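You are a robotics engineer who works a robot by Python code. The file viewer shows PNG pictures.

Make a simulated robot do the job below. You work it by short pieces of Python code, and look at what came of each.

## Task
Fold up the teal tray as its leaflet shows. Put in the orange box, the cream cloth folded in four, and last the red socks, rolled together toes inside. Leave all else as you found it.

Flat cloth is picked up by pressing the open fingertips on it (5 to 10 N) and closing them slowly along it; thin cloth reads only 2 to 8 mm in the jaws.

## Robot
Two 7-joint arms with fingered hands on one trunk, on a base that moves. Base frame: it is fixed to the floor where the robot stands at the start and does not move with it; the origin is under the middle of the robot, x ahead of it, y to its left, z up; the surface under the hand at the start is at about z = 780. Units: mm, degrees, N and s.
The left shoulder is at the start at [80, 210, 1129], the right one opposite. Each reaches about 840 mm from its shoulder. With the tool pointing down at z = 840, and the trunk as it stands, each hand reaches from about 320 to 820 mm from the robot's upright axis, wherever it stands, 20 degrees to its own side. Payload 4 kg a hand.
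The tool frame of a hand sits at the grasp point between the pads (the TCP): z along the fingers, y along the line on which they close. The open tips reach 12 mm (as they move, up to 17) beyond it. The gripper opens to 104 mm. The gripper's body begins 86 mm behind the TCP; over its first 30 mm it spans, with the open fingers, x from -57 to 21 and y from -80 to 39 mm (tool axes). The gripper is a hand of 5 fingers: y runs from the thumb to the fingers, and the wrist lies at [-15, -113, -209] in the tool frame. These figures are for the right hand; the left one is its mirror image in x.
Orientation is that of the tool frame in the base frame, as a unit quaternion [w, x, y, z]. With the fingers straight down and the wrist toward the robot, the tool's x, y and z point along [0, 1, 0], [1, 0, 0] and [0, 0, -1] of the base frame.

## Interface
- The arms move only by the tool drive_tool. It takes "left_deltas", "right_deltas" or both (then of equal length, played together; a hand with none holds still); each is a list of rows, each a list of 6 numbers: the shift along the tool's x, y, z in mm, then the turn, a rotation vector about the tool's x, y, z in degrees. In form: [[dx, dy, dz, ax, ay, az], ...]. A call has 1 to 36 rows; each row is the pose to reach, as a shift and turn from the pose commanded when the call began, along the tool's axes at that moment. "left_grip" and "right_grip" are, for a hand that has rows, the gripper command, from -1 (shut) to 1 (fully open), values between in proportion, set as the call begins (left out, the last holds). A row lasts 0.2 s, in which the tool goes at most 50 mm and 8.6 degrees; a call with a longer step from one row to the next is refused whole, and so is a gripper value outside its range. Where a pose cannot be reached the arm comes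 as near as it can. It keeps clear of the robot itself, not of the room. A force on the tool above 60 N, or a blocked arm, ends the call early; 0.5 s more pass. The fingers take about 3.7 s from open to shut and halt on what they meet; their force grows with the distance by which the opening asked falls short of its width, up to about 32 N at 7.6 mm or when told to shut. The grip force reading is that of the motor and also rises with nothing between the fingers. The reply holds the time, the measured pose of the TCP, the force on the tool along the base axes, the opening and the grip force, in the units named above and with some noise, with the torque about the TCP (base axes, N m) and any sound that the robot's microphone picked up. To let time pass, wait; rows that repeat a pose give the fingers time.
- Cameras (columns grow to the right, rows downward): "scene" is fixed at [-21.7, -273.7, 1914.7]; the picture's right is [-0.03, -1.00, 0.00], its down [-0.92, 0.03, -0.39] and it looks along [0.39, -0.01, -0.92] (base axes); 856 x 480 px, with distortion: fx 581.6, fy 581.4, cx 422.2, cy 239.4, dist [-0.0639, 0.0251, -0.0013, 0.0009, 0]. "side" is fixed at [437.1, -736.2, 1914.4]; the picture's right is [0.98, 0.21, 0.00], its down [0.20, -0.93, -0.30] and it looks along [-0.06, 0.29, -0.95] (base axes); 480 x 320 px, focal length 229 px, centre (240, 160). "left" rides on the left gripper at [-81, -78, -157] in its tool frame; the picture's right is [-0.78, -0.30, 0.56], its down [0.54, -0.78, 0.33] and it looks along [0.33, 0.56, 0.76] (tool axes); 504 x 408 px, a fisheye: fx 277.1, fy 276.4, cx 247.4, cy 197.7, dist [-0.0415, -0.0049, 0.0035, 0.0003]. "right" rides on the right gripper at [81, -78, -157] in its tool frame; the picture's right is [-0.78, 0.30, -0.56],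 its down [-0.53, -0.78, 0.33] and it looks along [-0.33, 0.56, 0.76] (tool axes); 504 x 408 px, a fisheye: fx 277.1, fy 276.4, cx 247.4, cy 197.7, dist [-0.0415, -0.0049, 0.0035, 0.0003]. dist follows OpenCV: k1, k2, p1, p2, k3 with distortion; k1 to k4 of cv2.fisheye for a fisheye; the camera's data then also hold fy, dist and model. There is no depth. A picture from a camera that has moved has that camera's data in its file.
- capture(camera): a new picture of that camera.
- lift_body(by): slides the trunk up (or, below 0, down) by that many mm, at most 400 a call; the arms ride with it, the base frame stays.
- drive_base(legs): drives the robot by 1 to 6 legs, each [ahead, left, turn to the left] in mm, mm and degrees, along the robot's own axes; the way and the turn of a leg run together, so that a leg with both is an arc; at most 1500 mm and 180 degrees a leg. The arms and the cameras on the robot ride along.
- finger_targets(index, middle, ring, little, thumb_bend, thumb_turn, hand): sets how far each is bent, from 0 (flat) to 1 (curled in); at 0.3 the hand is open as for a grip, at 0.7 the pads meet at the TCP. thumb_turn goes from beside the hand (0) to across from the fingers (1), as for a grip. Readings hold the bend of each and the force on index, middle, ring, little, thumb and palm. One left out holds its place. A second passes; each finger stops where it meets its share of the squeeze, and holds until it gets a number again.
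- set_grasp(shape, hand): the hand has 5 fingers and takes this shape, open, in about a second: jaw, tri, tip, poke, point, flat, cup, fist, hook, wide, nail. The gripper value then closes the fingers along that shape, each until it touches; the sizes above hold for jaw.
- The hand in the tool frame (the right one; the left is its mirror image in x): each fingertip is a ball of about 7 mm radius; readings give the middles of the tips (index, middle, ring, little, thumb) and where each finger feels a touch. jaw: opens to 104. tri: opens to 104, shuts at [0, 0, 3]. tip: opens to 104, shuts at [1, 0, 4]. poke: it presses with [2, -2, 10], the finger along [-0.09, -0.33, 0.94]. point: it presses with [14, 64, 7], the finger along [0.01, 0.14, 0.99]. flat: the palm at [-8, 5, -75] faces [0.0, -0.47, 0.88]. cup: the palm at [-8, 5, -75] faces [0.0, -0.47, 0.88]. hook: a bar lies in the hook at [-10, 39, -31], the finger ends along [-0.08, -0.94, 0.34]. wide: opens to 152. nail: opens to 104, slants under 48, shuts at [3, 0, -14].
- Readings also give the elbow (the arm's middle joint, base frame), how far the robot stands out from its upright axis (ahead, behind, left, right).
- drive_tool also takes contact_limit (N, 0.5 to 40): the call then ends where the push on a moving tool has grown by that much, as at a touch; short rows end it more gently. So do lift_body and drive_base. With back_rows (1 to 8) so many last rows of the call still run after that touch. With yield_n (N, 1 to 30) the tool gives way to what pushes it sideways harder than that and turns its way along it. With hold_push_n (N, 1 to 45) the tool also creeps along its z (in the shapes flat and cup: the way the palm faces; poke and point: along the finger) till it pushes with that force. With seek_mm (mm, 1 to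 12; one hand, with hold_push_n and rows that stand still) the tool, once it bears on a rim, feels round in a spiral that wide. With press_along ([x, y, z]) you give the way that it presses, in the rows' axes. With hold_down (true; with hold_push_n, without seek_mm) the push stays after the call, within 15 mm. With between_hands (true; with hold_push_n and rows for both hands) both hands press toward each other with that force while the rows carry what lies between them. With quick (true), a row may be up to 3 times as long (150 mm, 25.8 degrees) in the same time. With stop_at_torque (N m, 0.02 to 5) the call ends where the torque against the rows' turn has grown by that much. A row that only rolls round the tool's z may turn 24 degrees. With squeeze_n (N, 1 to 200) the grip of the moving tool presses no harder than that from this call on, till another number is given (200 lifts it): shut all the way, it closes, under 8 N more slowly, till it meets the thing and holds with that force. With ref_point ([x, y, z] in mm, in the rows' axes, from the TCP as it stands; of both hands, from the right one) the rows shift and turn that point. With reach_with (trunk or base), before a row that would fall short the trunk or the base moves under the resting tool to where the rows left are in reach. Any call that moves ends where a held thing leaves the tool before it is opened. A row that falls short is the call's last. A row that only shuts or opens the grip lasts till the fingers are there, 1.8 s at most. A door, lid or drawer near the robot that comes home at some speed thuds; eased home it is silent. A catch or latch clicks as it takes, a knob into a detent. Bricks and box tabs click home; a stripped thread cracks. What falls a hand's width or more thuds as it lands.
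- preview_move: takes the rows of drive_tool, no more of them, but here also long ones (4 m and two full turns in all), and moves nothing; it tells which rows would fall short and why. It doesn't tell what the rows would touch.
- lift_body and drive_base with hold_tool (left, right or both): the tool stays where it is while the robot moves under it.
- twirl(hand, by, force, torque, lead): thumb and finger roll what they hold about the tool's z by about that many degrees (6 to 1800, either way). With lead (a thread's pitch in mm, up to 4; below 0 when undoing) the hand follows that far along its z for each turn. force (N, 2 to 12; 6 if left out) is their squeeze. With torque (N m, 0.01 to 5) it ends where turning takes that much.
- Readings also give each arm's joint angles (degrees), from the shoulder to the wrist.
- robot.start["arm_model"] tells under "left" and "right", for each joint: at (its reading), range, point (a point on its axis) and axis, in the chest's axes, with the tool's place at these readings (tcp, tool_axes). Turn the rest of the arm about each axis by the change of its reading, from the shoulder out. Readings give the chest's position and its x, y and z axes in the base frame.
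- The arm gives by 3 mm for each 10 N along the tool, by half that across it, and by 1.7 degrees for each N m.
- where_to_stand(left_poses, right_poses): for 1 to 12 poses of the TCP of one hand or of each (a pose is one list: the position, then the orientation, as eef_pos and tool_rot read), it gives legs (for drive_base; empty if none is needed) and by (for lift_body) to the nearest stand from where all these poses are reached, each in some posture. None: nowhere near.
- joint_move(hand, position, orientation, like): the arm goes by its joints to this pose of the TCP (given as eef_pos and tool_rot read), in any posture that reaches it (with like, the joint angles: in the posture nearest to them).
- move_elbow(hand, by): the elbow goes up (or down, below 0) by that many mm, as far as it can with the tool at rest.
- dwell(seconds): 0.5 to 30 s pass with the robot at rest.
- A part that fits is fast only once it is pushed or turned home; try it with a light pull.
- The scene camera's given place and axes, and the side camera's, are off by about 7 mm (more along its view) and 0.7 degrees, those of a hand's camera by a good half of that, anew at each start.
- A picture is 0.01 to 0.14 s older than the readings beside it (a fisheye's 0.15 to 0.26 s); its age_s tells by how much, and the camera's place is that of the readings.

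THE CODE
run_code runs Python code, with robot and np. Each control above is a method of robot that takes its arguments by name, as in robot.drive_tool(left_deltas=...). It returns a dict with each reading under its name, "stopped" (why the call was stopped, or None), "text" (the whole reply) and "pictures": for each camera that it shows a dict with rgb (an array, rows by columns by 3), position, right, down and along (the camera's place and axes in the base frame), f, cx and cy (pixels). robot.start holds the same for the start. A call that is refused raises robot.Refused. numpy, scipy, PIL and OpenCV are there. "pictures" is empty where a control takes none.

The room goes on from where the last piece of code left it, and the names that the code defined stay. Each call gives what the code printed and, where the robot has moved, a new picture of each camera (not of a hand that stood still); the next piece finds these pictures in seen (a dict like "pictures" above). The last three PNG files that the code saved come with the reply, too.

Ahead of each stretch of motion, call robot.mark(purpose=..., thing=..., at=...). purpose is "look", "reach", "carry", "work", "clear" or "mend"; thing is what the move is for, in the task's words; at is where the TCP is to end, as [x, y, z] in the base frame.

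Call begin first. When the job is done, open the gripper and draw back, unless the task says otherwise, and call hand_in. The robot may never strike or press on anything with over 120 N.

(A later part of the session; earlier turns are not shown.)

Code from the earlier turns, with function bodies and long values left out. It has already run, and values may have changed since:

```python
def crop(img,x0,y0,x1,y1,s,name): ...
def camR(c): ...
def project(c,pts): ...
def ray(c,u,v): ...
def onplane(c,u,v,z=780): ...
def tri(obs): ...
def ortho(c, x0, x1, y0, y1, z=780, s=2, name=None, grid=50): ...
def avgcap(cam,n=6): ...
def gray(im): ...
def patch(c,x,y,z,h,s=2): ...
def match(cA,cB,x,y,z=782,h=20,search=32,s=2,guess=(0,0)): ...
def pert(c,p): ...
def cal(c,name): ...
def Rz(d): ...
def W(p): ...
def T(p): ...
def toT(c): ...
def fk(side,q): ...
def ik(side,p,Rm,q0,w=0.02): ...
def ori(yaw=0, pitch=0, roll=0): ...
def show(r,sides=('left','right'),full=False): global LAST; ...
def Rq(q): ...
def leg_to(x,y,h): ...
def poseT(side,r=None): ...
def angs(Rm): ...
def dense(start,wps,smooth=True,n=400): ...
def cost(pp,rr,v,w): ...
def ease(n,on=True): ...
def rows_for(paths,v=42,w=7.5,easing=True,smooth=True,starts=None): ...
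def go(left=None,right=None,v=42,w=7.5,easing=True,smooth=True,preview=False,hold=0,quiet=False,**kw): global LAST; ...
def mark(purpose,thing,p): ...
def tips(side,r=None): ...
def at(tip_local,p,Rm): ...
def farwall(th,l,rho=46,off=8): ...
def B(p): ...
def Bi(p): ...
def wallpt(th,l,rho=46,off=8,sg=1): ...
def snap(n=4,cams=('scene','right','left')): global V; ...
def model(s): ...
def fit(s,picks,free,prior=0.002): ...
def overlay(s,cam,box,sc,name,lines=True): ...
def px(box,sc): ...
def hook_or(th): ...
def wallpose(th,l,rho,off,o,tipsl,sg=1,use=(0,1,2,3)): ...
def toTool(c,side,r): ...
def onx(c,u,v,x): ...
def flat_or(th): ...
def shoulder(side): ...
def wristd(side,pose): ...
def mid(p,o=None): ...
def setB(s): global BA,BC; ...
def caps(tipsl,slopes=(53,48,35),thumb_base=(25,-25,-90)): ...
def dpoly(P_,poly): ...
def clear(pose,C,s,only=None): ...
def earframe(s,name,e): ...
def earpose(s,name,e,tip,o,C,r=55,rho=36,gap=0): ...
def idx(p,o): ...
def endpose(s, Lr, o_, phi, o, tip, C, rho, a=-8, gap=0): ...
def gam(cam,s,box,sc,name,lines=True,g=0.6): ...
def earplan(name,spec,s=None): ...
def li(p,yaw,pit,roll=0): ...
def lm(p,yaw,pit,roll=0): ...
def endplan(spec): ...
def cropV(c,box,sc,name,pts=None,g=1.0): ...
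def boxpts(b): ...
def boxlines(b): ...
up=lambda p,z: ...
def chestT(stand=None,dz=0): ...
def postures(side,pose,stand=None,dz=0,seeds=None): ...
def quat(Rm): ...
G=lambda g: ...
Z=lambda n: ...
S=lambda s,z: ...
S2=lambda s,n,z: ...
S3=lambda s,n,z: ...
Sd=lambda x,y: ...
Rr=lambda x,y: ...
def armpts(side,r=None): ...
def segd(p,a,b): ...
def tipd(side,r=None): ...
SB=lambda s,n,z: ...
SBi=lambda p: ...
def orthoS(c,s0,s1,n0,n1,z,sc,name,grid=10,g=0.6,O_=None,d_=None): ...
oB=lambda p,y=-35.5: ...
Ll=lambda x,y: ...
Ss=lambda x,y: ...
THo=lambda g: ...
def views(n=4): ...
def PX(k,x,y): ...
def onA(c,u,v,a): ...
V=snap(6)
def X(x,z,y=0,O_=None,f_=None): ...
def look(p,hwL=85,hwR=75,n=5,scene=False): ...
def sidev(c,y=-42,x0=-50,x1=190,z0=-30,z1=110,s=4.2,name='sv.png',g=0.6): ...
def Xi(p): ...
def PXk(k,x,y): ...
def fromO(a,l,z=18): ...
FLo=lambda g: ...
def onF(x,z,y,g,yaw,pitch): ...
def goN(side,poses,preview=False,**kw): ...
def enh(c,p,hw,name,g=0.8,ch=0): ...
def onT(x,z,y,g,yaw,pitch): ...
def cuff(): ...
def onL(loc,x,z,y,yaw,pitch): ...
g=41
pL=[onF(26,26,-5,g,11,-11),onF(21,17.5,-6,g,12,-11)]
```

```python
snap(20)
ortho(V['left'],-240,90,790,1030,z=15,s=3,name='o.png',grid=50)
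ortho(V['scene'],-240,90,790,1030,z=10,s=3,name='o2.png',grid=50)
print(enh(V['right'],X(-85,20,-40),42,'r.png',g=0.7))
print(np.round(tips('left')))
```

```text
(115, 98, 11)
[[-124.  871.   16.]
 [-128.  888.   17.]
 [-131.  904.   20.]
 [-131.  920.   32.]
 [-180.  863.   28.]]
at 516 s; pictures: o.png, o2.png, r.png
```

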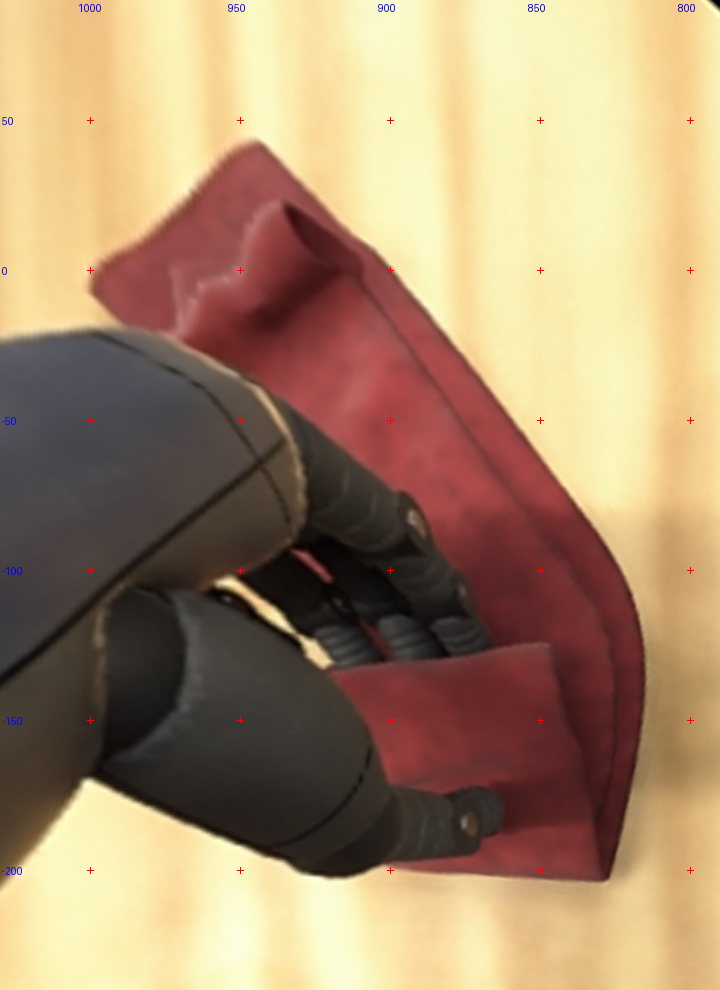

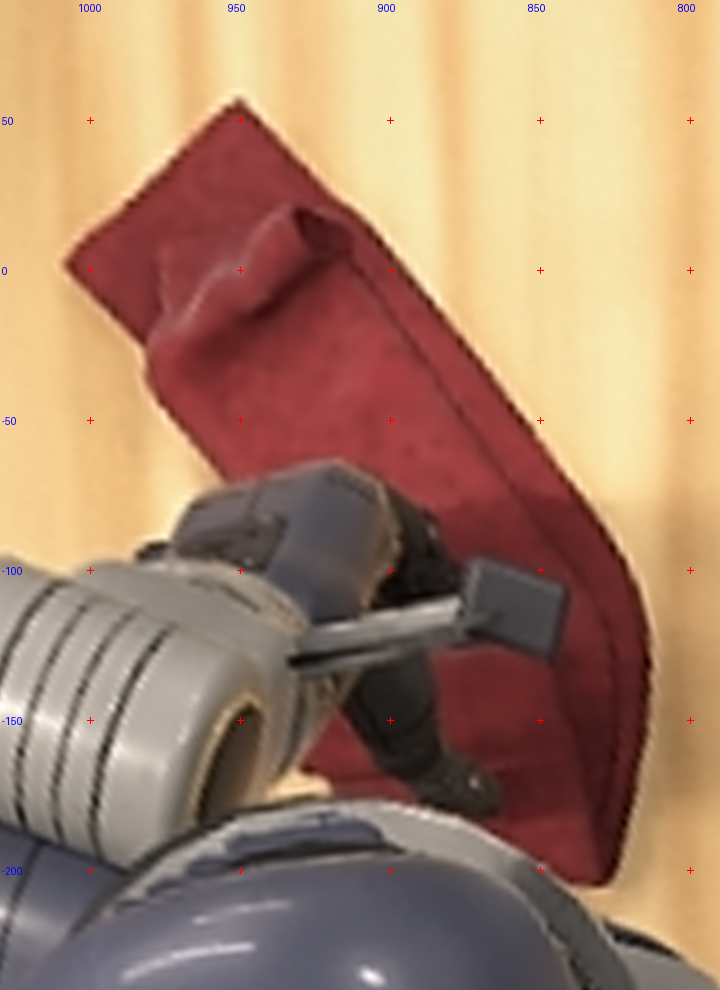

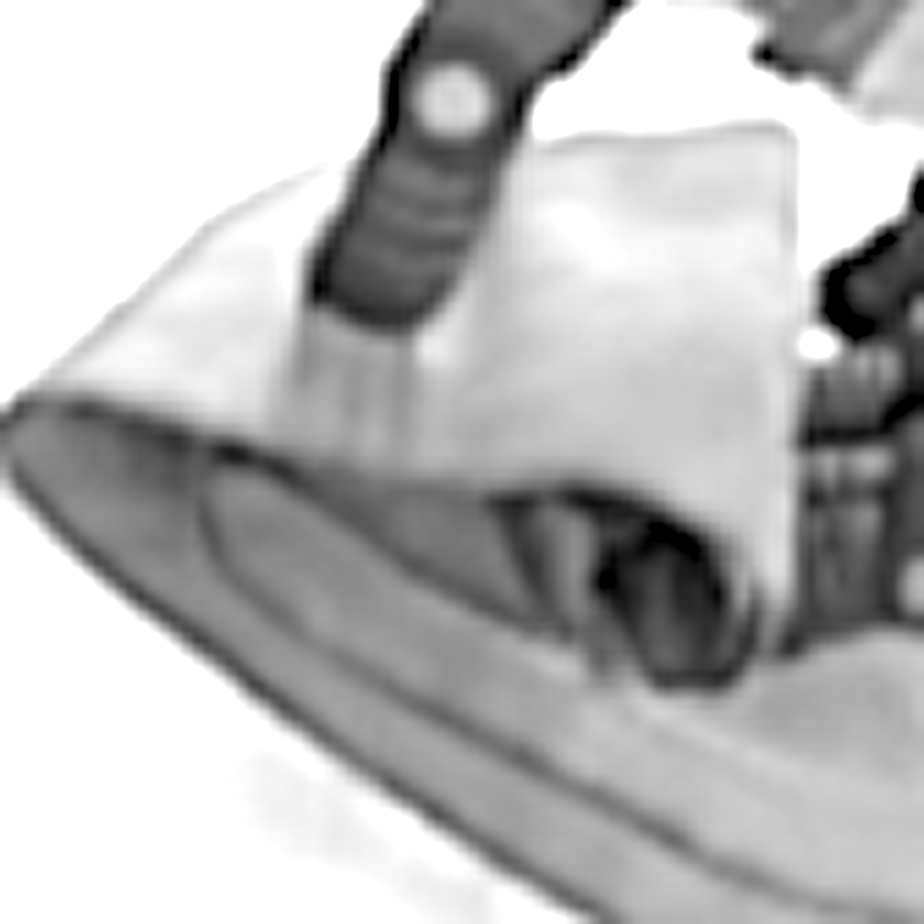

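```python
mark('mend','roll of the red socks (too loose)',X(-100,25,-16))
r=go(left=[onF(-62,18.5,-13,41,20,-10),onF(-72,18.5,-14,41,24,-9)],v=7,w=3)
print(Xi(tips('left')),tipd('left'))
look(X(-100,20,-10),n=14,hwR=60,hwL=115); print(cuff())
ortho(V['left'],-260,70,790,1030,z=15,s=3,name='o.png',grid=50)
print(np.round(tips('left')))
```

```text
t 517.7 stopped: None
left T [-173.6  861.6   26.8] F [2.6 1.3 2.9] gap 41.9 gf 0.0 ff [0.0, 0.1, 0.0, 0.0, 0.0, 0.1] q [-90.  23.  36.  90. -37. -92.  52.]
left joints allow a turn about the tool's z of: [240.0, -130.0]
[[ -69.8  -22.7   17.8]
 [ -74.4   -5.6   18.8]
 [ -78.2   10.7   22.5]
 [ -79.1   25.7   34. ]
 [-125.2  -33.    28.2]] [57.3 58.5 64.5]
40.0
[[-147.  867.   18.]
 [-153.  883.   19.]
 [-159.  899.   23.]
 [-162.  914.   34.]
 [-200.  850.   28.]]
at 518 s; pictures: scene, left, side, l.png, r.png, o.png
```

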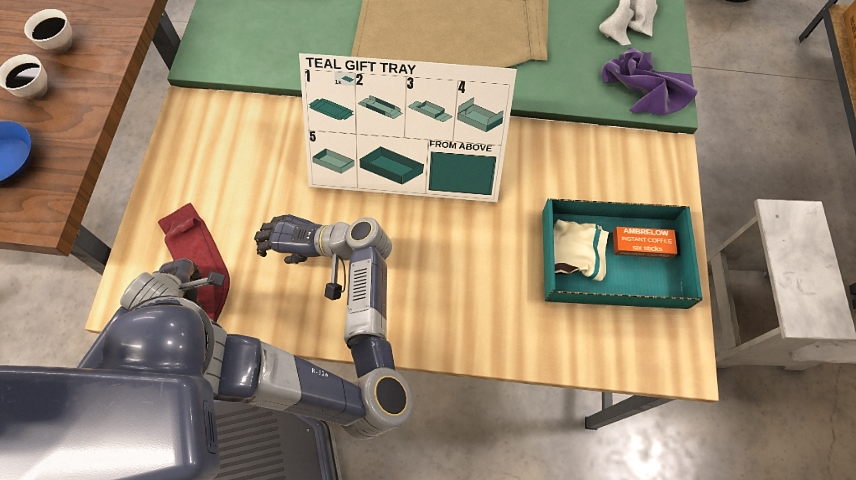

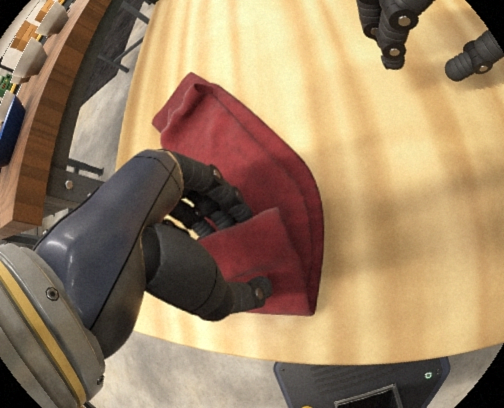

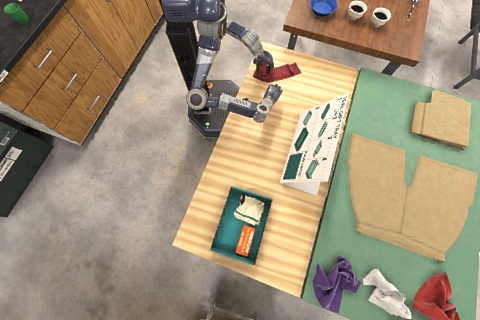

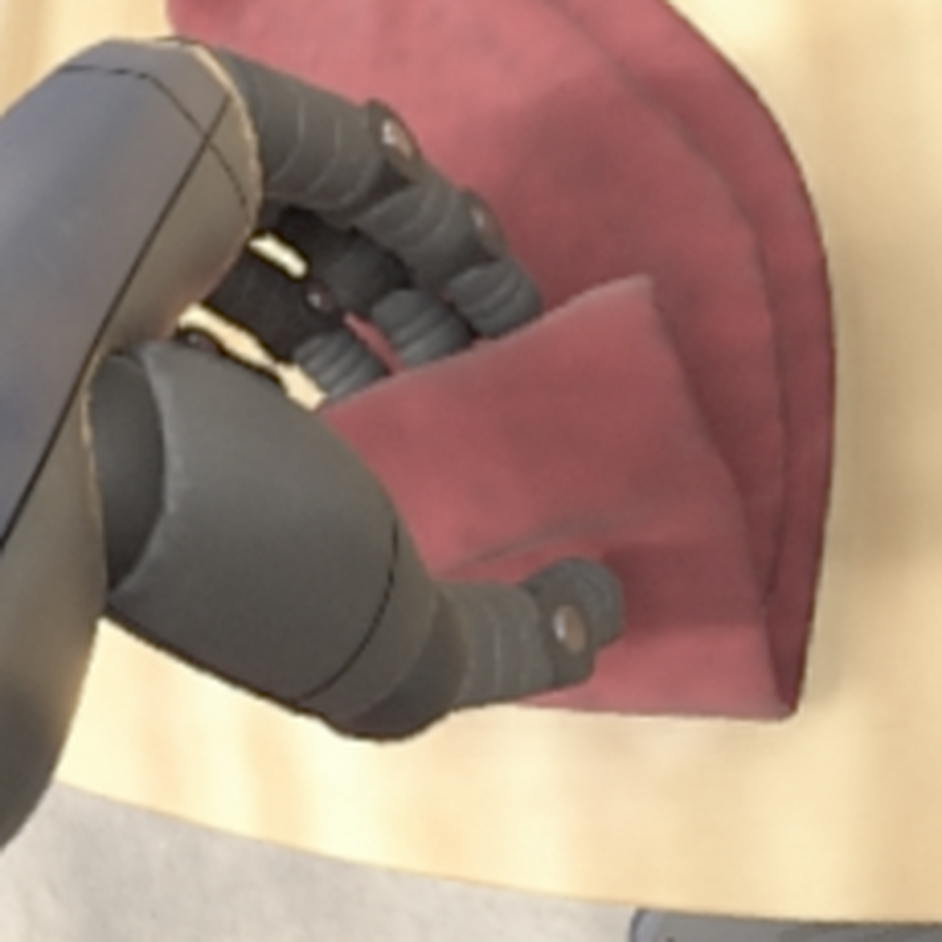

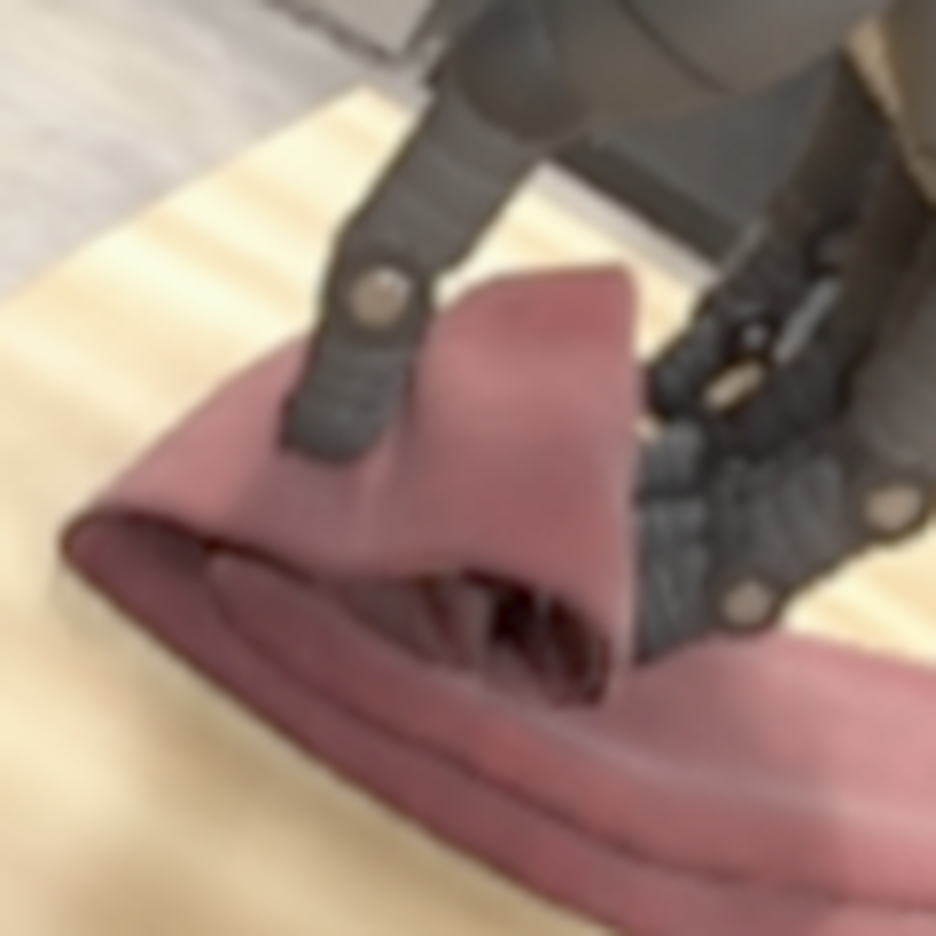

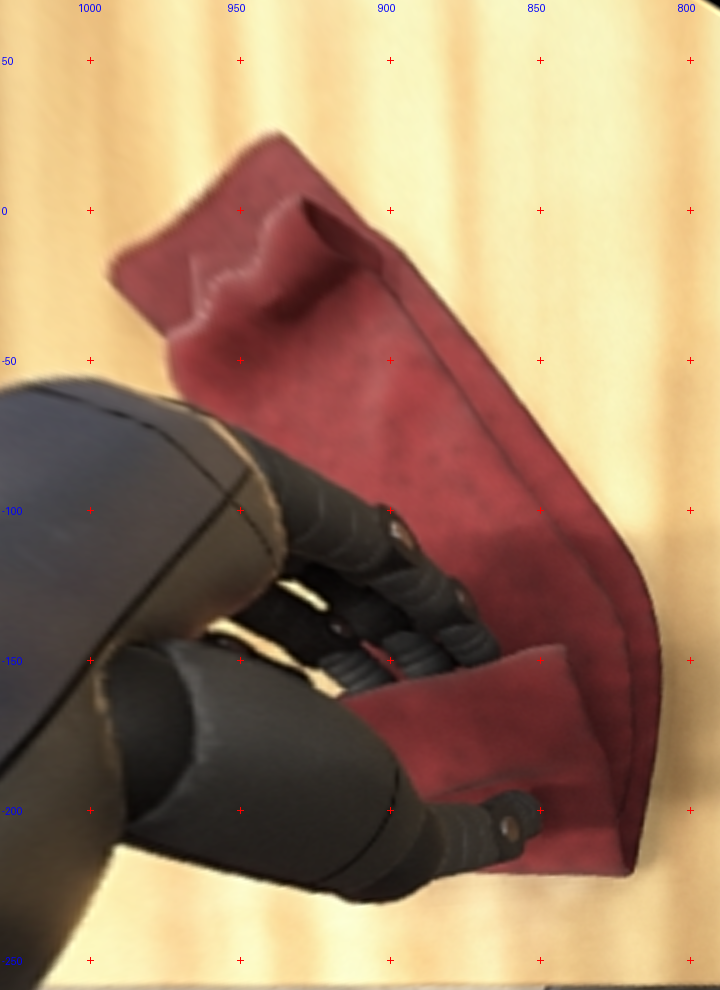

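```python
O=np.array([-220.,862.]); fd=4.
print(Xi(tips('left')))
pL=[onF(78,24,9,41,22,-10),onF(74,46,7,38,17,-4),onF(45,48,3,27,7,8),onF(28,36,2,26,3,14)]
mark('reach','rear fold of the roll of red socks',X(10,18,0))
r=go(left=pL[:2],v=14,w=5)
r=go(left=pL[2:],v=12,w=5,left_grip=G(27))
print(Xi(tips('left')),tipd('left'))
look(X(20,15),n=8,hwR=60,hwL=115)
ortho(V['left'],-260,-60,790,990,z=15,s=4.5,name='o.png',grid=25)
```

```text
[[ 73.6  -0.2  17.8]
 [ 68.2  16.6  18.8]
 [ 63.5  32.8  22.5]
 [ 61.9  47.7  34. ]
 [ 18.9 -13.4  28.2]]
t 518.7 stopped: None
left T [-171.4  863.1   52. ] F [1.  2.2 0.8] gap 41.9 gf 0.1 ff [0.0, 0.0, 0.0, 0.0, 0.0, 0.1] q [-91.  21.  33.  96. -38. -91.  46.]
left joints allow a turn about the tool's z of: [240.0, -140.0]
t 520.5 stopped: None
left T [-213.3  860.9   34.7] F [-0.3  2.2  2.7] gap 28.5 gf 0.0 ff [0.0, 0.0, 0.0, 0.0, 0.0, 0.0] q [-95.  -1.  17. 105. -44. -78.  60.]
left joints allow a turn about the tool's z of: [140.0, -160.0]
[[ 28.1  -8.3  35.5]
 [ 27.    9.6  36.8]
 [ 27.5  26.2  39.5]
 [ 27.6  39.8  52.3]
 [-14.6  -1.1  26.1]] [44.3 44.3 51.9]
at 521 s; pictures: scene, left, side, l.png, r.png, o.png
```

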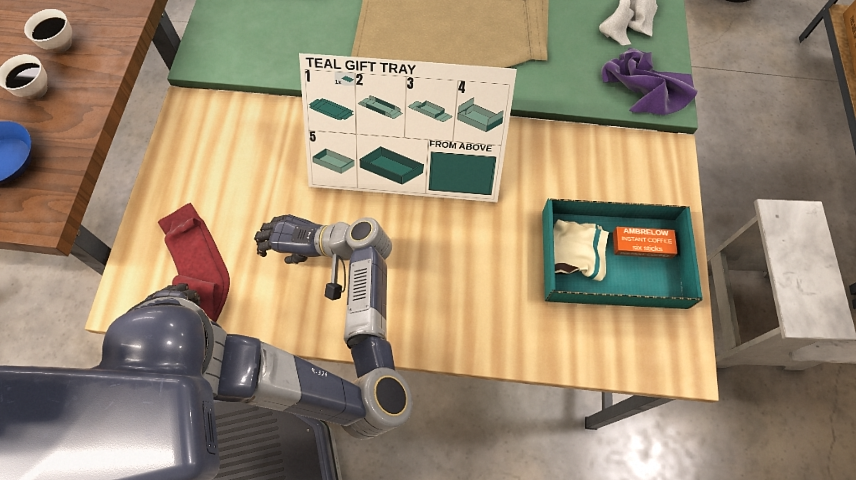

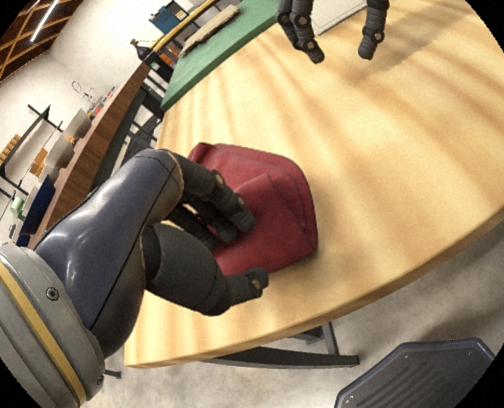

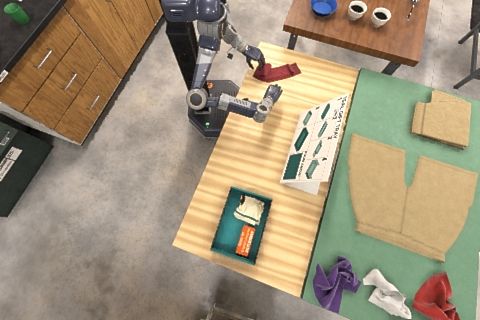

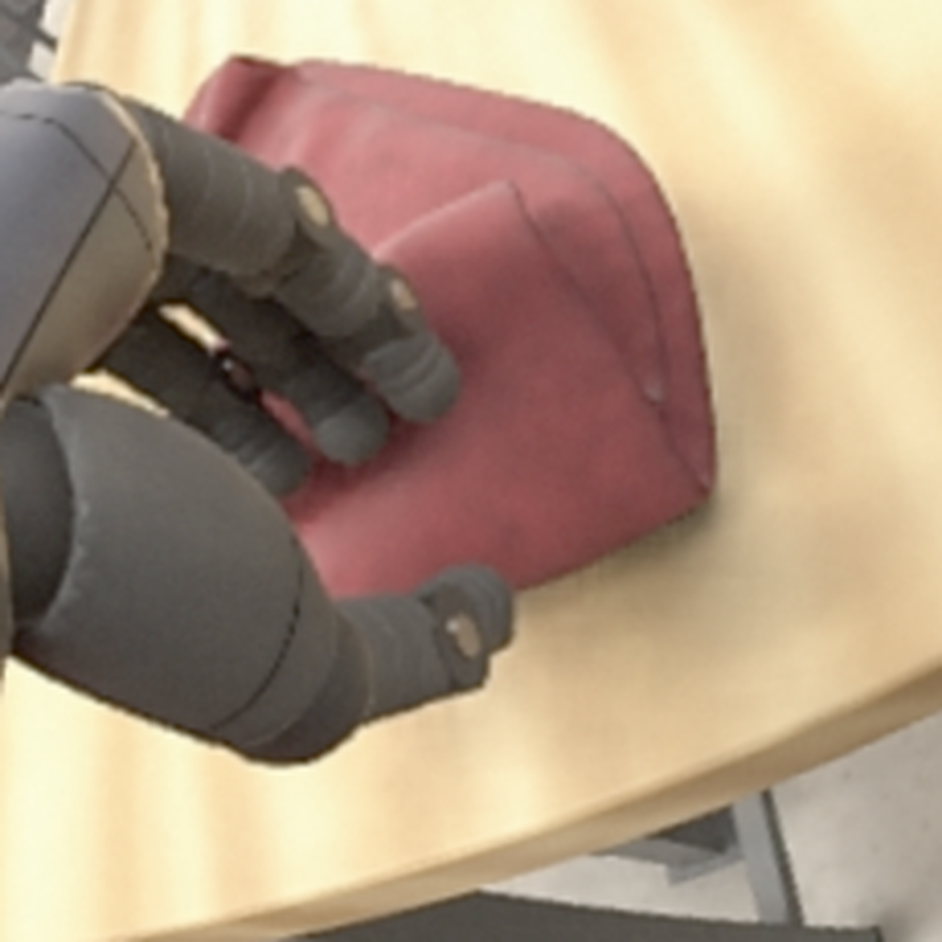

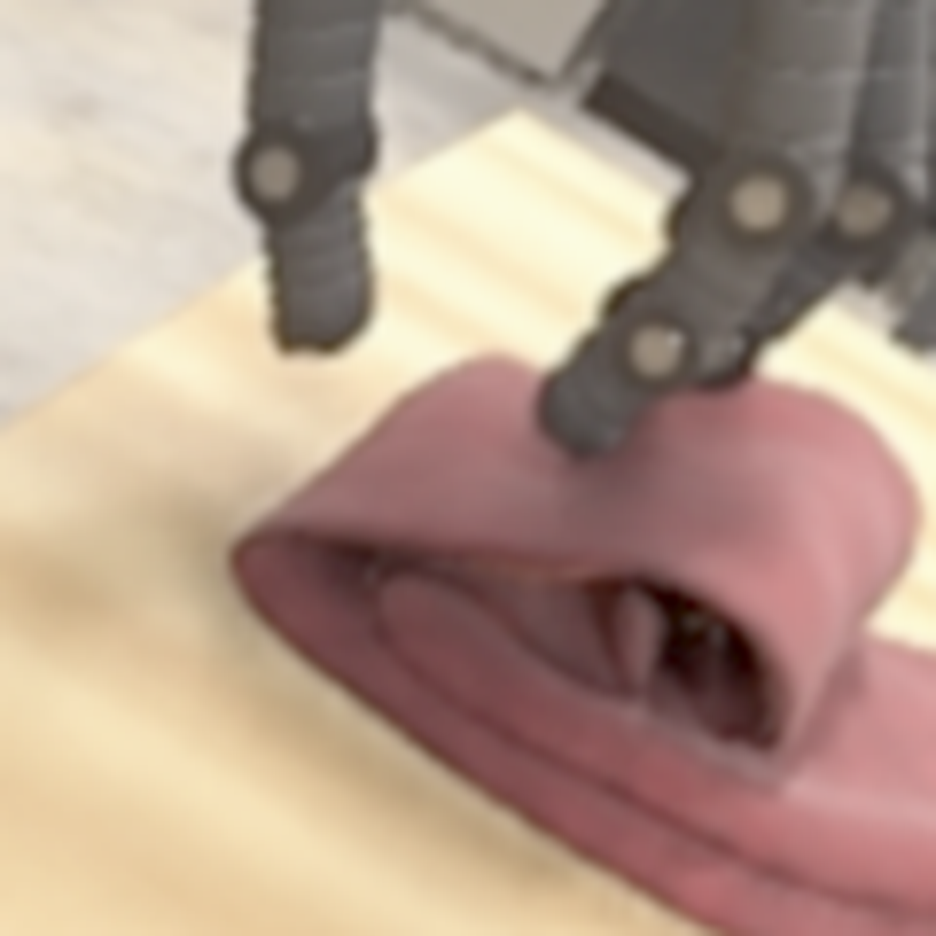

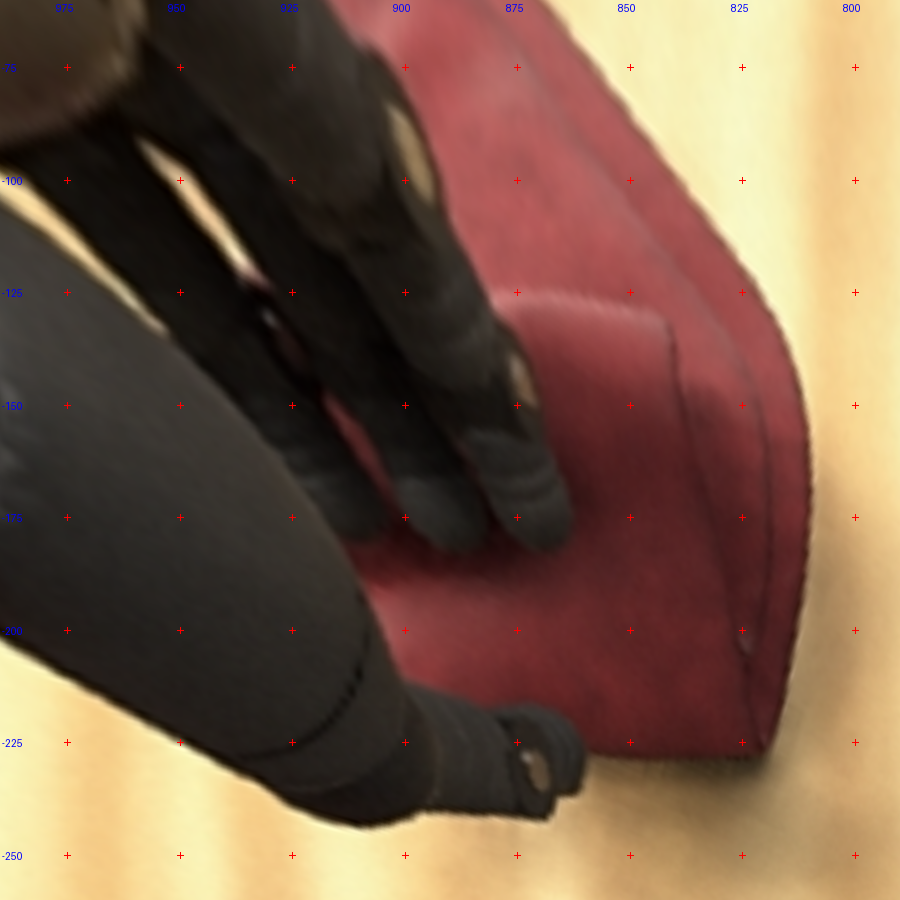

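```python
mark('reach','rear fold of the roll of red socks',X(20,18,0))
r=go(left=[onF(29,19.5,1,28,3,14)],v=10,w=5)
print(Xi(tips('left')))
gs=[23,17,12,7,4,4,4]
ps=[onF(x,z,1,g,3,p) for g,x,z,p in zip(gs,[29,29,29,29,29,29,29],[18,17.5,17.5,17.5,18,18.5,19],[14,11,5,-1,-5,-7,-8])]
r=goN('left',ps+[ps[-1]],left_grip=-1,squeeze_n=12)
print(Xi(tips('left')),tipd('left'))
look(X(30,20),n=8,hwR=60,hwL=100); print(cuff())
```

```text
t 521.4 stopped: None
left T [-213.6  861.1   18.1] F [-1.6  1.3  4. ] gap 28.5 gf 0.1 ff [0.0, 0.0, 0.1, 0.0, 0.0, 0.0] q [-95.  -2.  17. 103. -44. -76.  62.]
left joints allow a turn about the tool's z of: [150.0, -160.0]
[[ 27.9  -8.1  18.9]
 [ 26.8   9.7  20.2]
 [ 27.2  26.4  23. ]
 [ 27.4  40.   35.8]
 [-13.3  -1.2  10.1]]
t 523.5 stopped: None
left T [-200.2  861.6   23.6] F [0.8 1.  3.4] gap 0.0 gf 11.3 ff [0.1, 0.0, 0.1, 0.0, 0.0, 0.1] q [-78.  12.  17.  99. -23. -89.  39.]
left joints allow a turn about the tool's z of: [230.0, -150.0]
[[23.6 -7.9 17.5]
 [22.1  9.1 19. ]
 [19.7 25.9 23.1]
 [22.9 39.7 35.7]
 [10.9 -1.2 21.4]] [14.8 15.4 28.6]
40.0
at 524 s; pictures: scene, left, side, l.png, r.png
```

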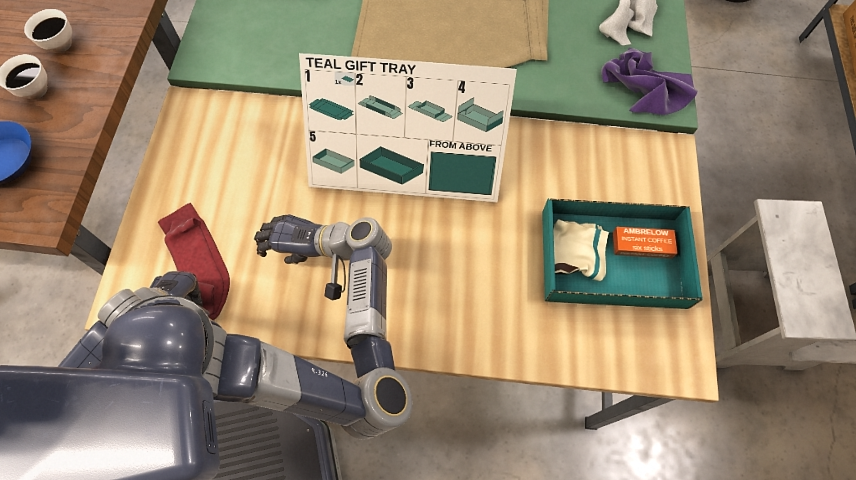

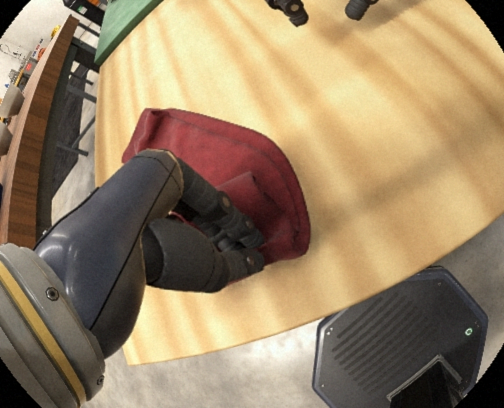

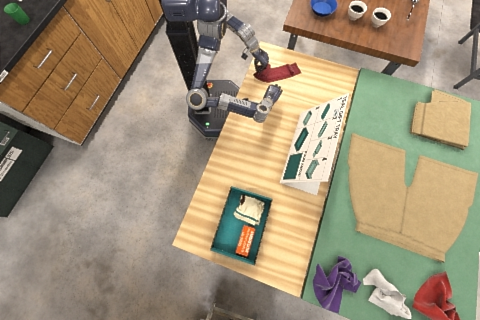

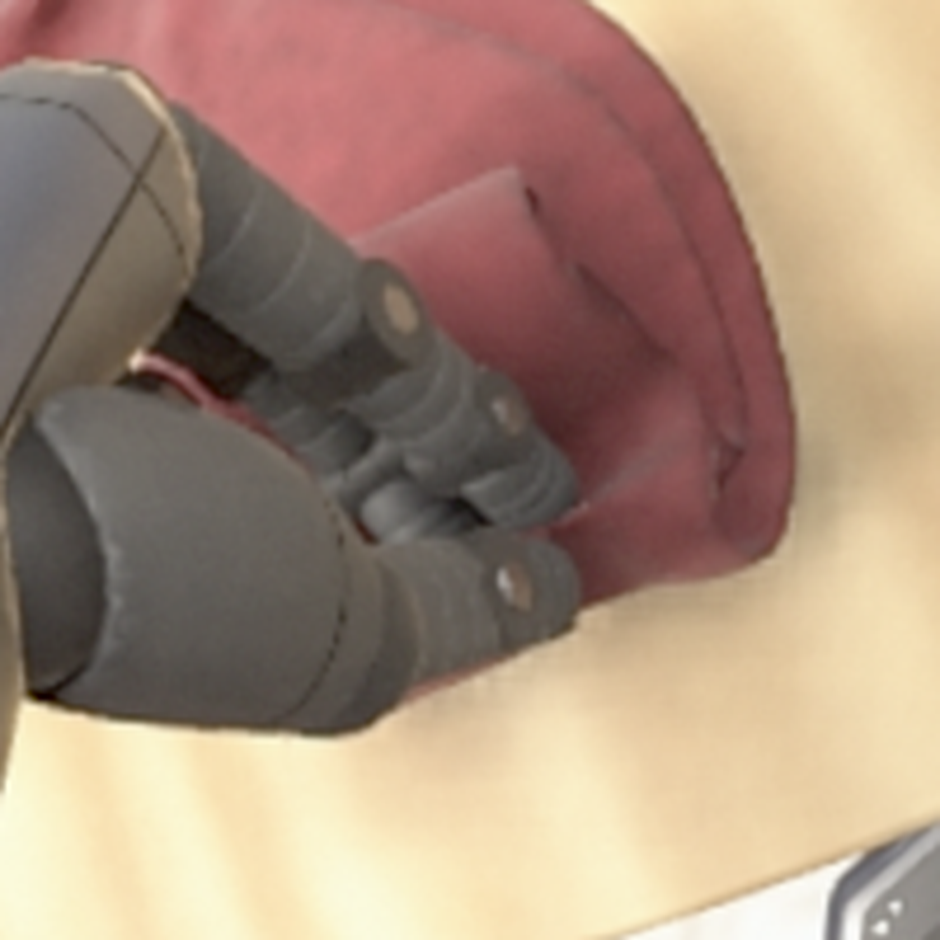

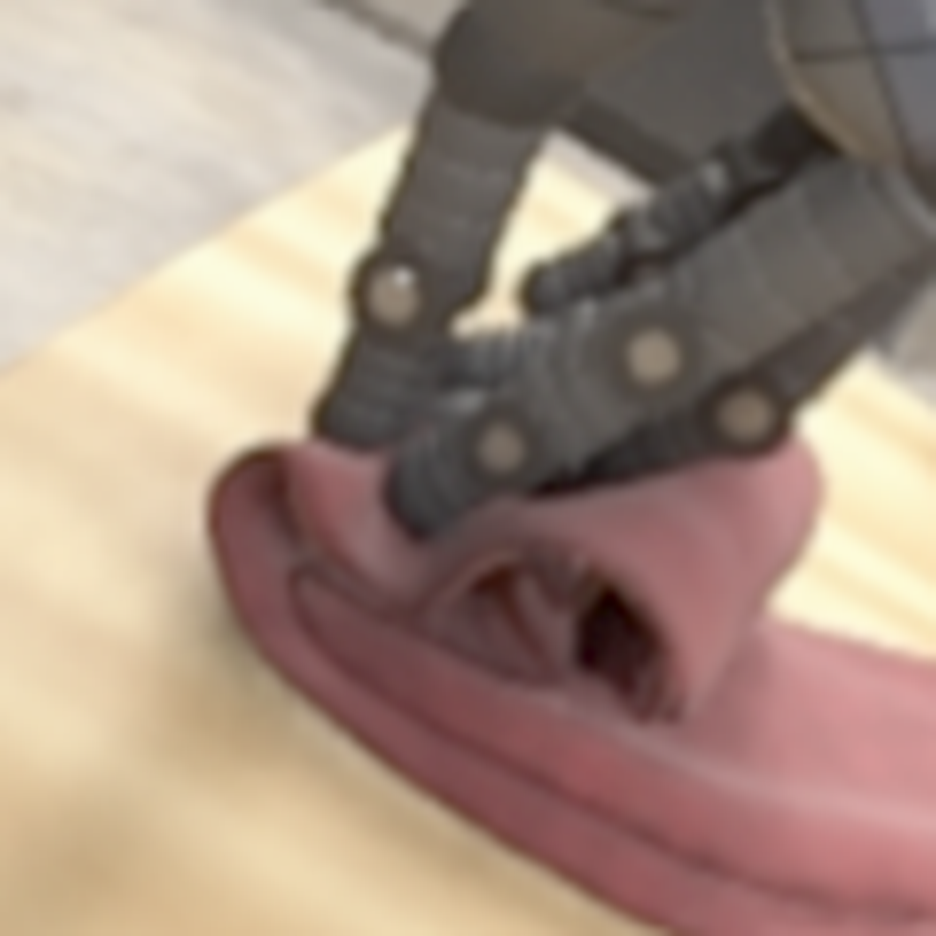

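```python
pL=[(X(22,42,1),ori(5,-6)),(X(32,60,5),ori(10,-6)),(X(50,70,11),ori(16,-12)),(X(72,72,17),ori(23,-22))]
r=go(left=pL,preview=True)
if 'every row' in r['text']:
    mark('work','roll of the red socks (turn it over)',pL[-1][0])
    r=go(left=pL,v=12,w=5,squeeze_n=15)
    print(Xi(tips('left')),tipd('left'))
    look(X(70,35),n=8,hwR=60,hwL=110); print(cuff())
```

```text
5 rows; every row is in reach
left fingertips at the last pose, as now bent (base frame): [[388.0, 178.0, 841.0], [383.0, 194.0, 843.0], [377.0, 210.0, 848.0], [379.0, 224.0, 859.0], [376.0, 180.0, 847.0]]
t 525.7 stopped: None
left T [-149.8  883.3   68. ] F [-3.   0.5  2.1] gap 0.0 gf 14.7 ff [0.1, 0.1, 0.0, 0.0, 0.0, 0.0] q [ -68.   32.   24.   88.  -25. -106.   40.]
left joints allow a turn about the tool's z of: [170.0, -90.0]
[[75.8  9.3 61.8]
 [67.8 27.6 62.9]
 [61.8 42.3 67.7]
 [62.8 57.3 79.2]
 [63.7 13.4 66.7]] [13.7 15.2 29. ]
40.0
at 528 s; pictures: scene, left, side, l.png, r.png
```

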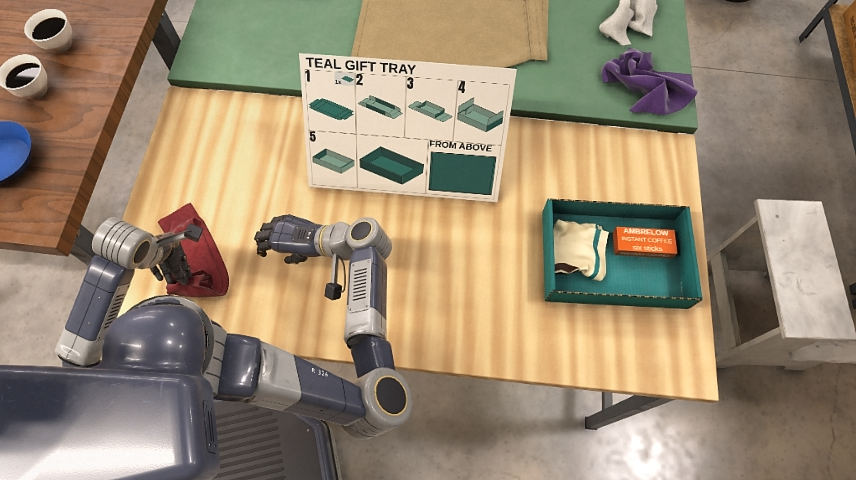

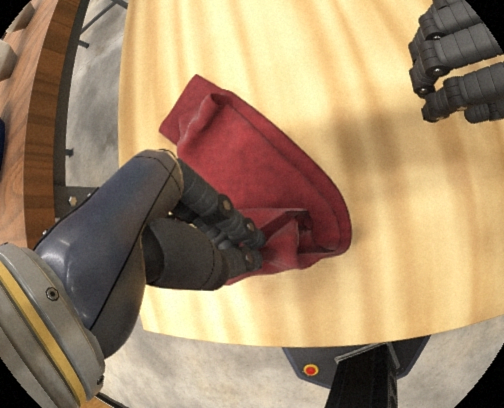

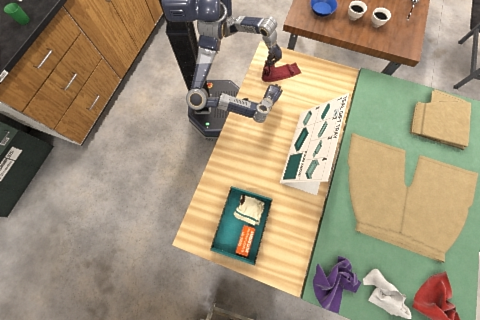

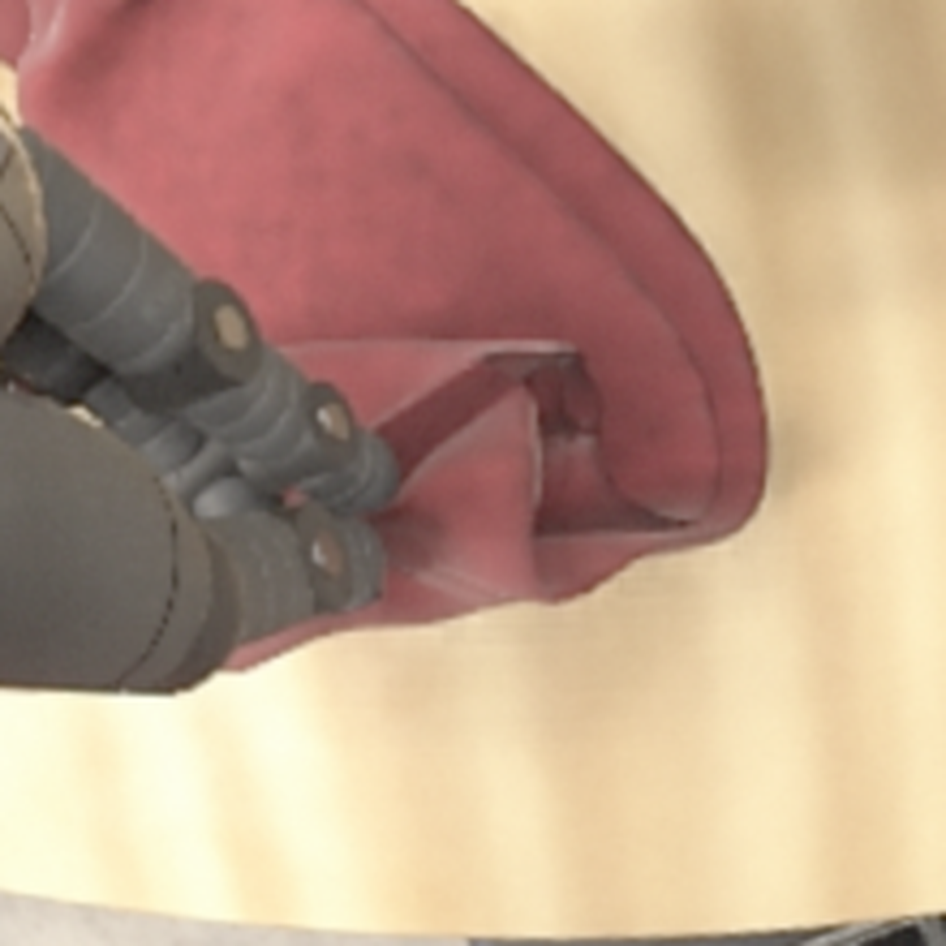

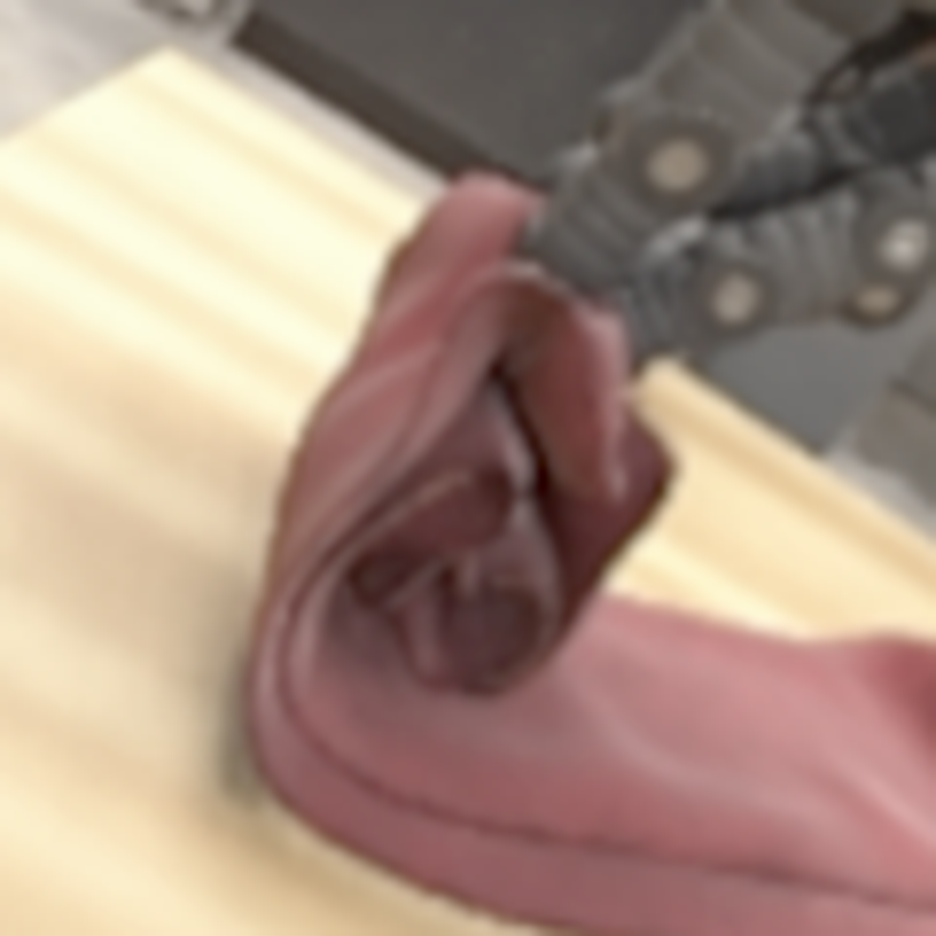

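```python
pL=[(X(94,64,23),ori(30,-34)),(X(108,52,27),ori(35,-43)),(X(114,42,29),ori(37,-46))]
r=go(left=pL,preview=True)
if 'every row' in r['text']:
    mark('work','roll of the red socks (turn it over)',pL[-1][0])
    r=go(left=pL,v=10,w=5)
    print(Xi(tips('left')),tipd('left'))
    look(X(90,25,15),n=8,hwR=60,hwL=110); print(cuff())
    ortho(V['scene'],-220,80,790,1030,z=10,s=3,name='o2.png',grid=50)
```

```text
5 rows; every row is in reach
left fingertips at the last pose, as now bent (base frame): [[430.0, 184.0, 811.0], [420.0, 202.0, 814.0], [413.0, 216.0, 818.0], [415.0, 233.0, 826.0], [420.0, 188.0, 820.0]]
t 533.6 stopped: None
left T [-108.2  898.6   37.8] F [-2.8 -1.2  6.9] gap 0.0 gf 15.0 ff [0.1, 0.0, 0.1, 0.0, 0.1, 0.1] q [ -54.   45.   34.   61.  -18. -107.   42.]
left joints allow a turn about the tool's z of: [120.0, -50.0]
[[117.6  21.4  31.4]
 [107.3  37.3  33.3]
 [ 98.4  51.6  37.9]
 [ 99.3  68.6  46.1]
 [107.3  24.1  40. ]] [13.7 14.8 29. ]
112.5
at 534 s; pictures: scene, left, side, l.png, r.png, o2.png
```

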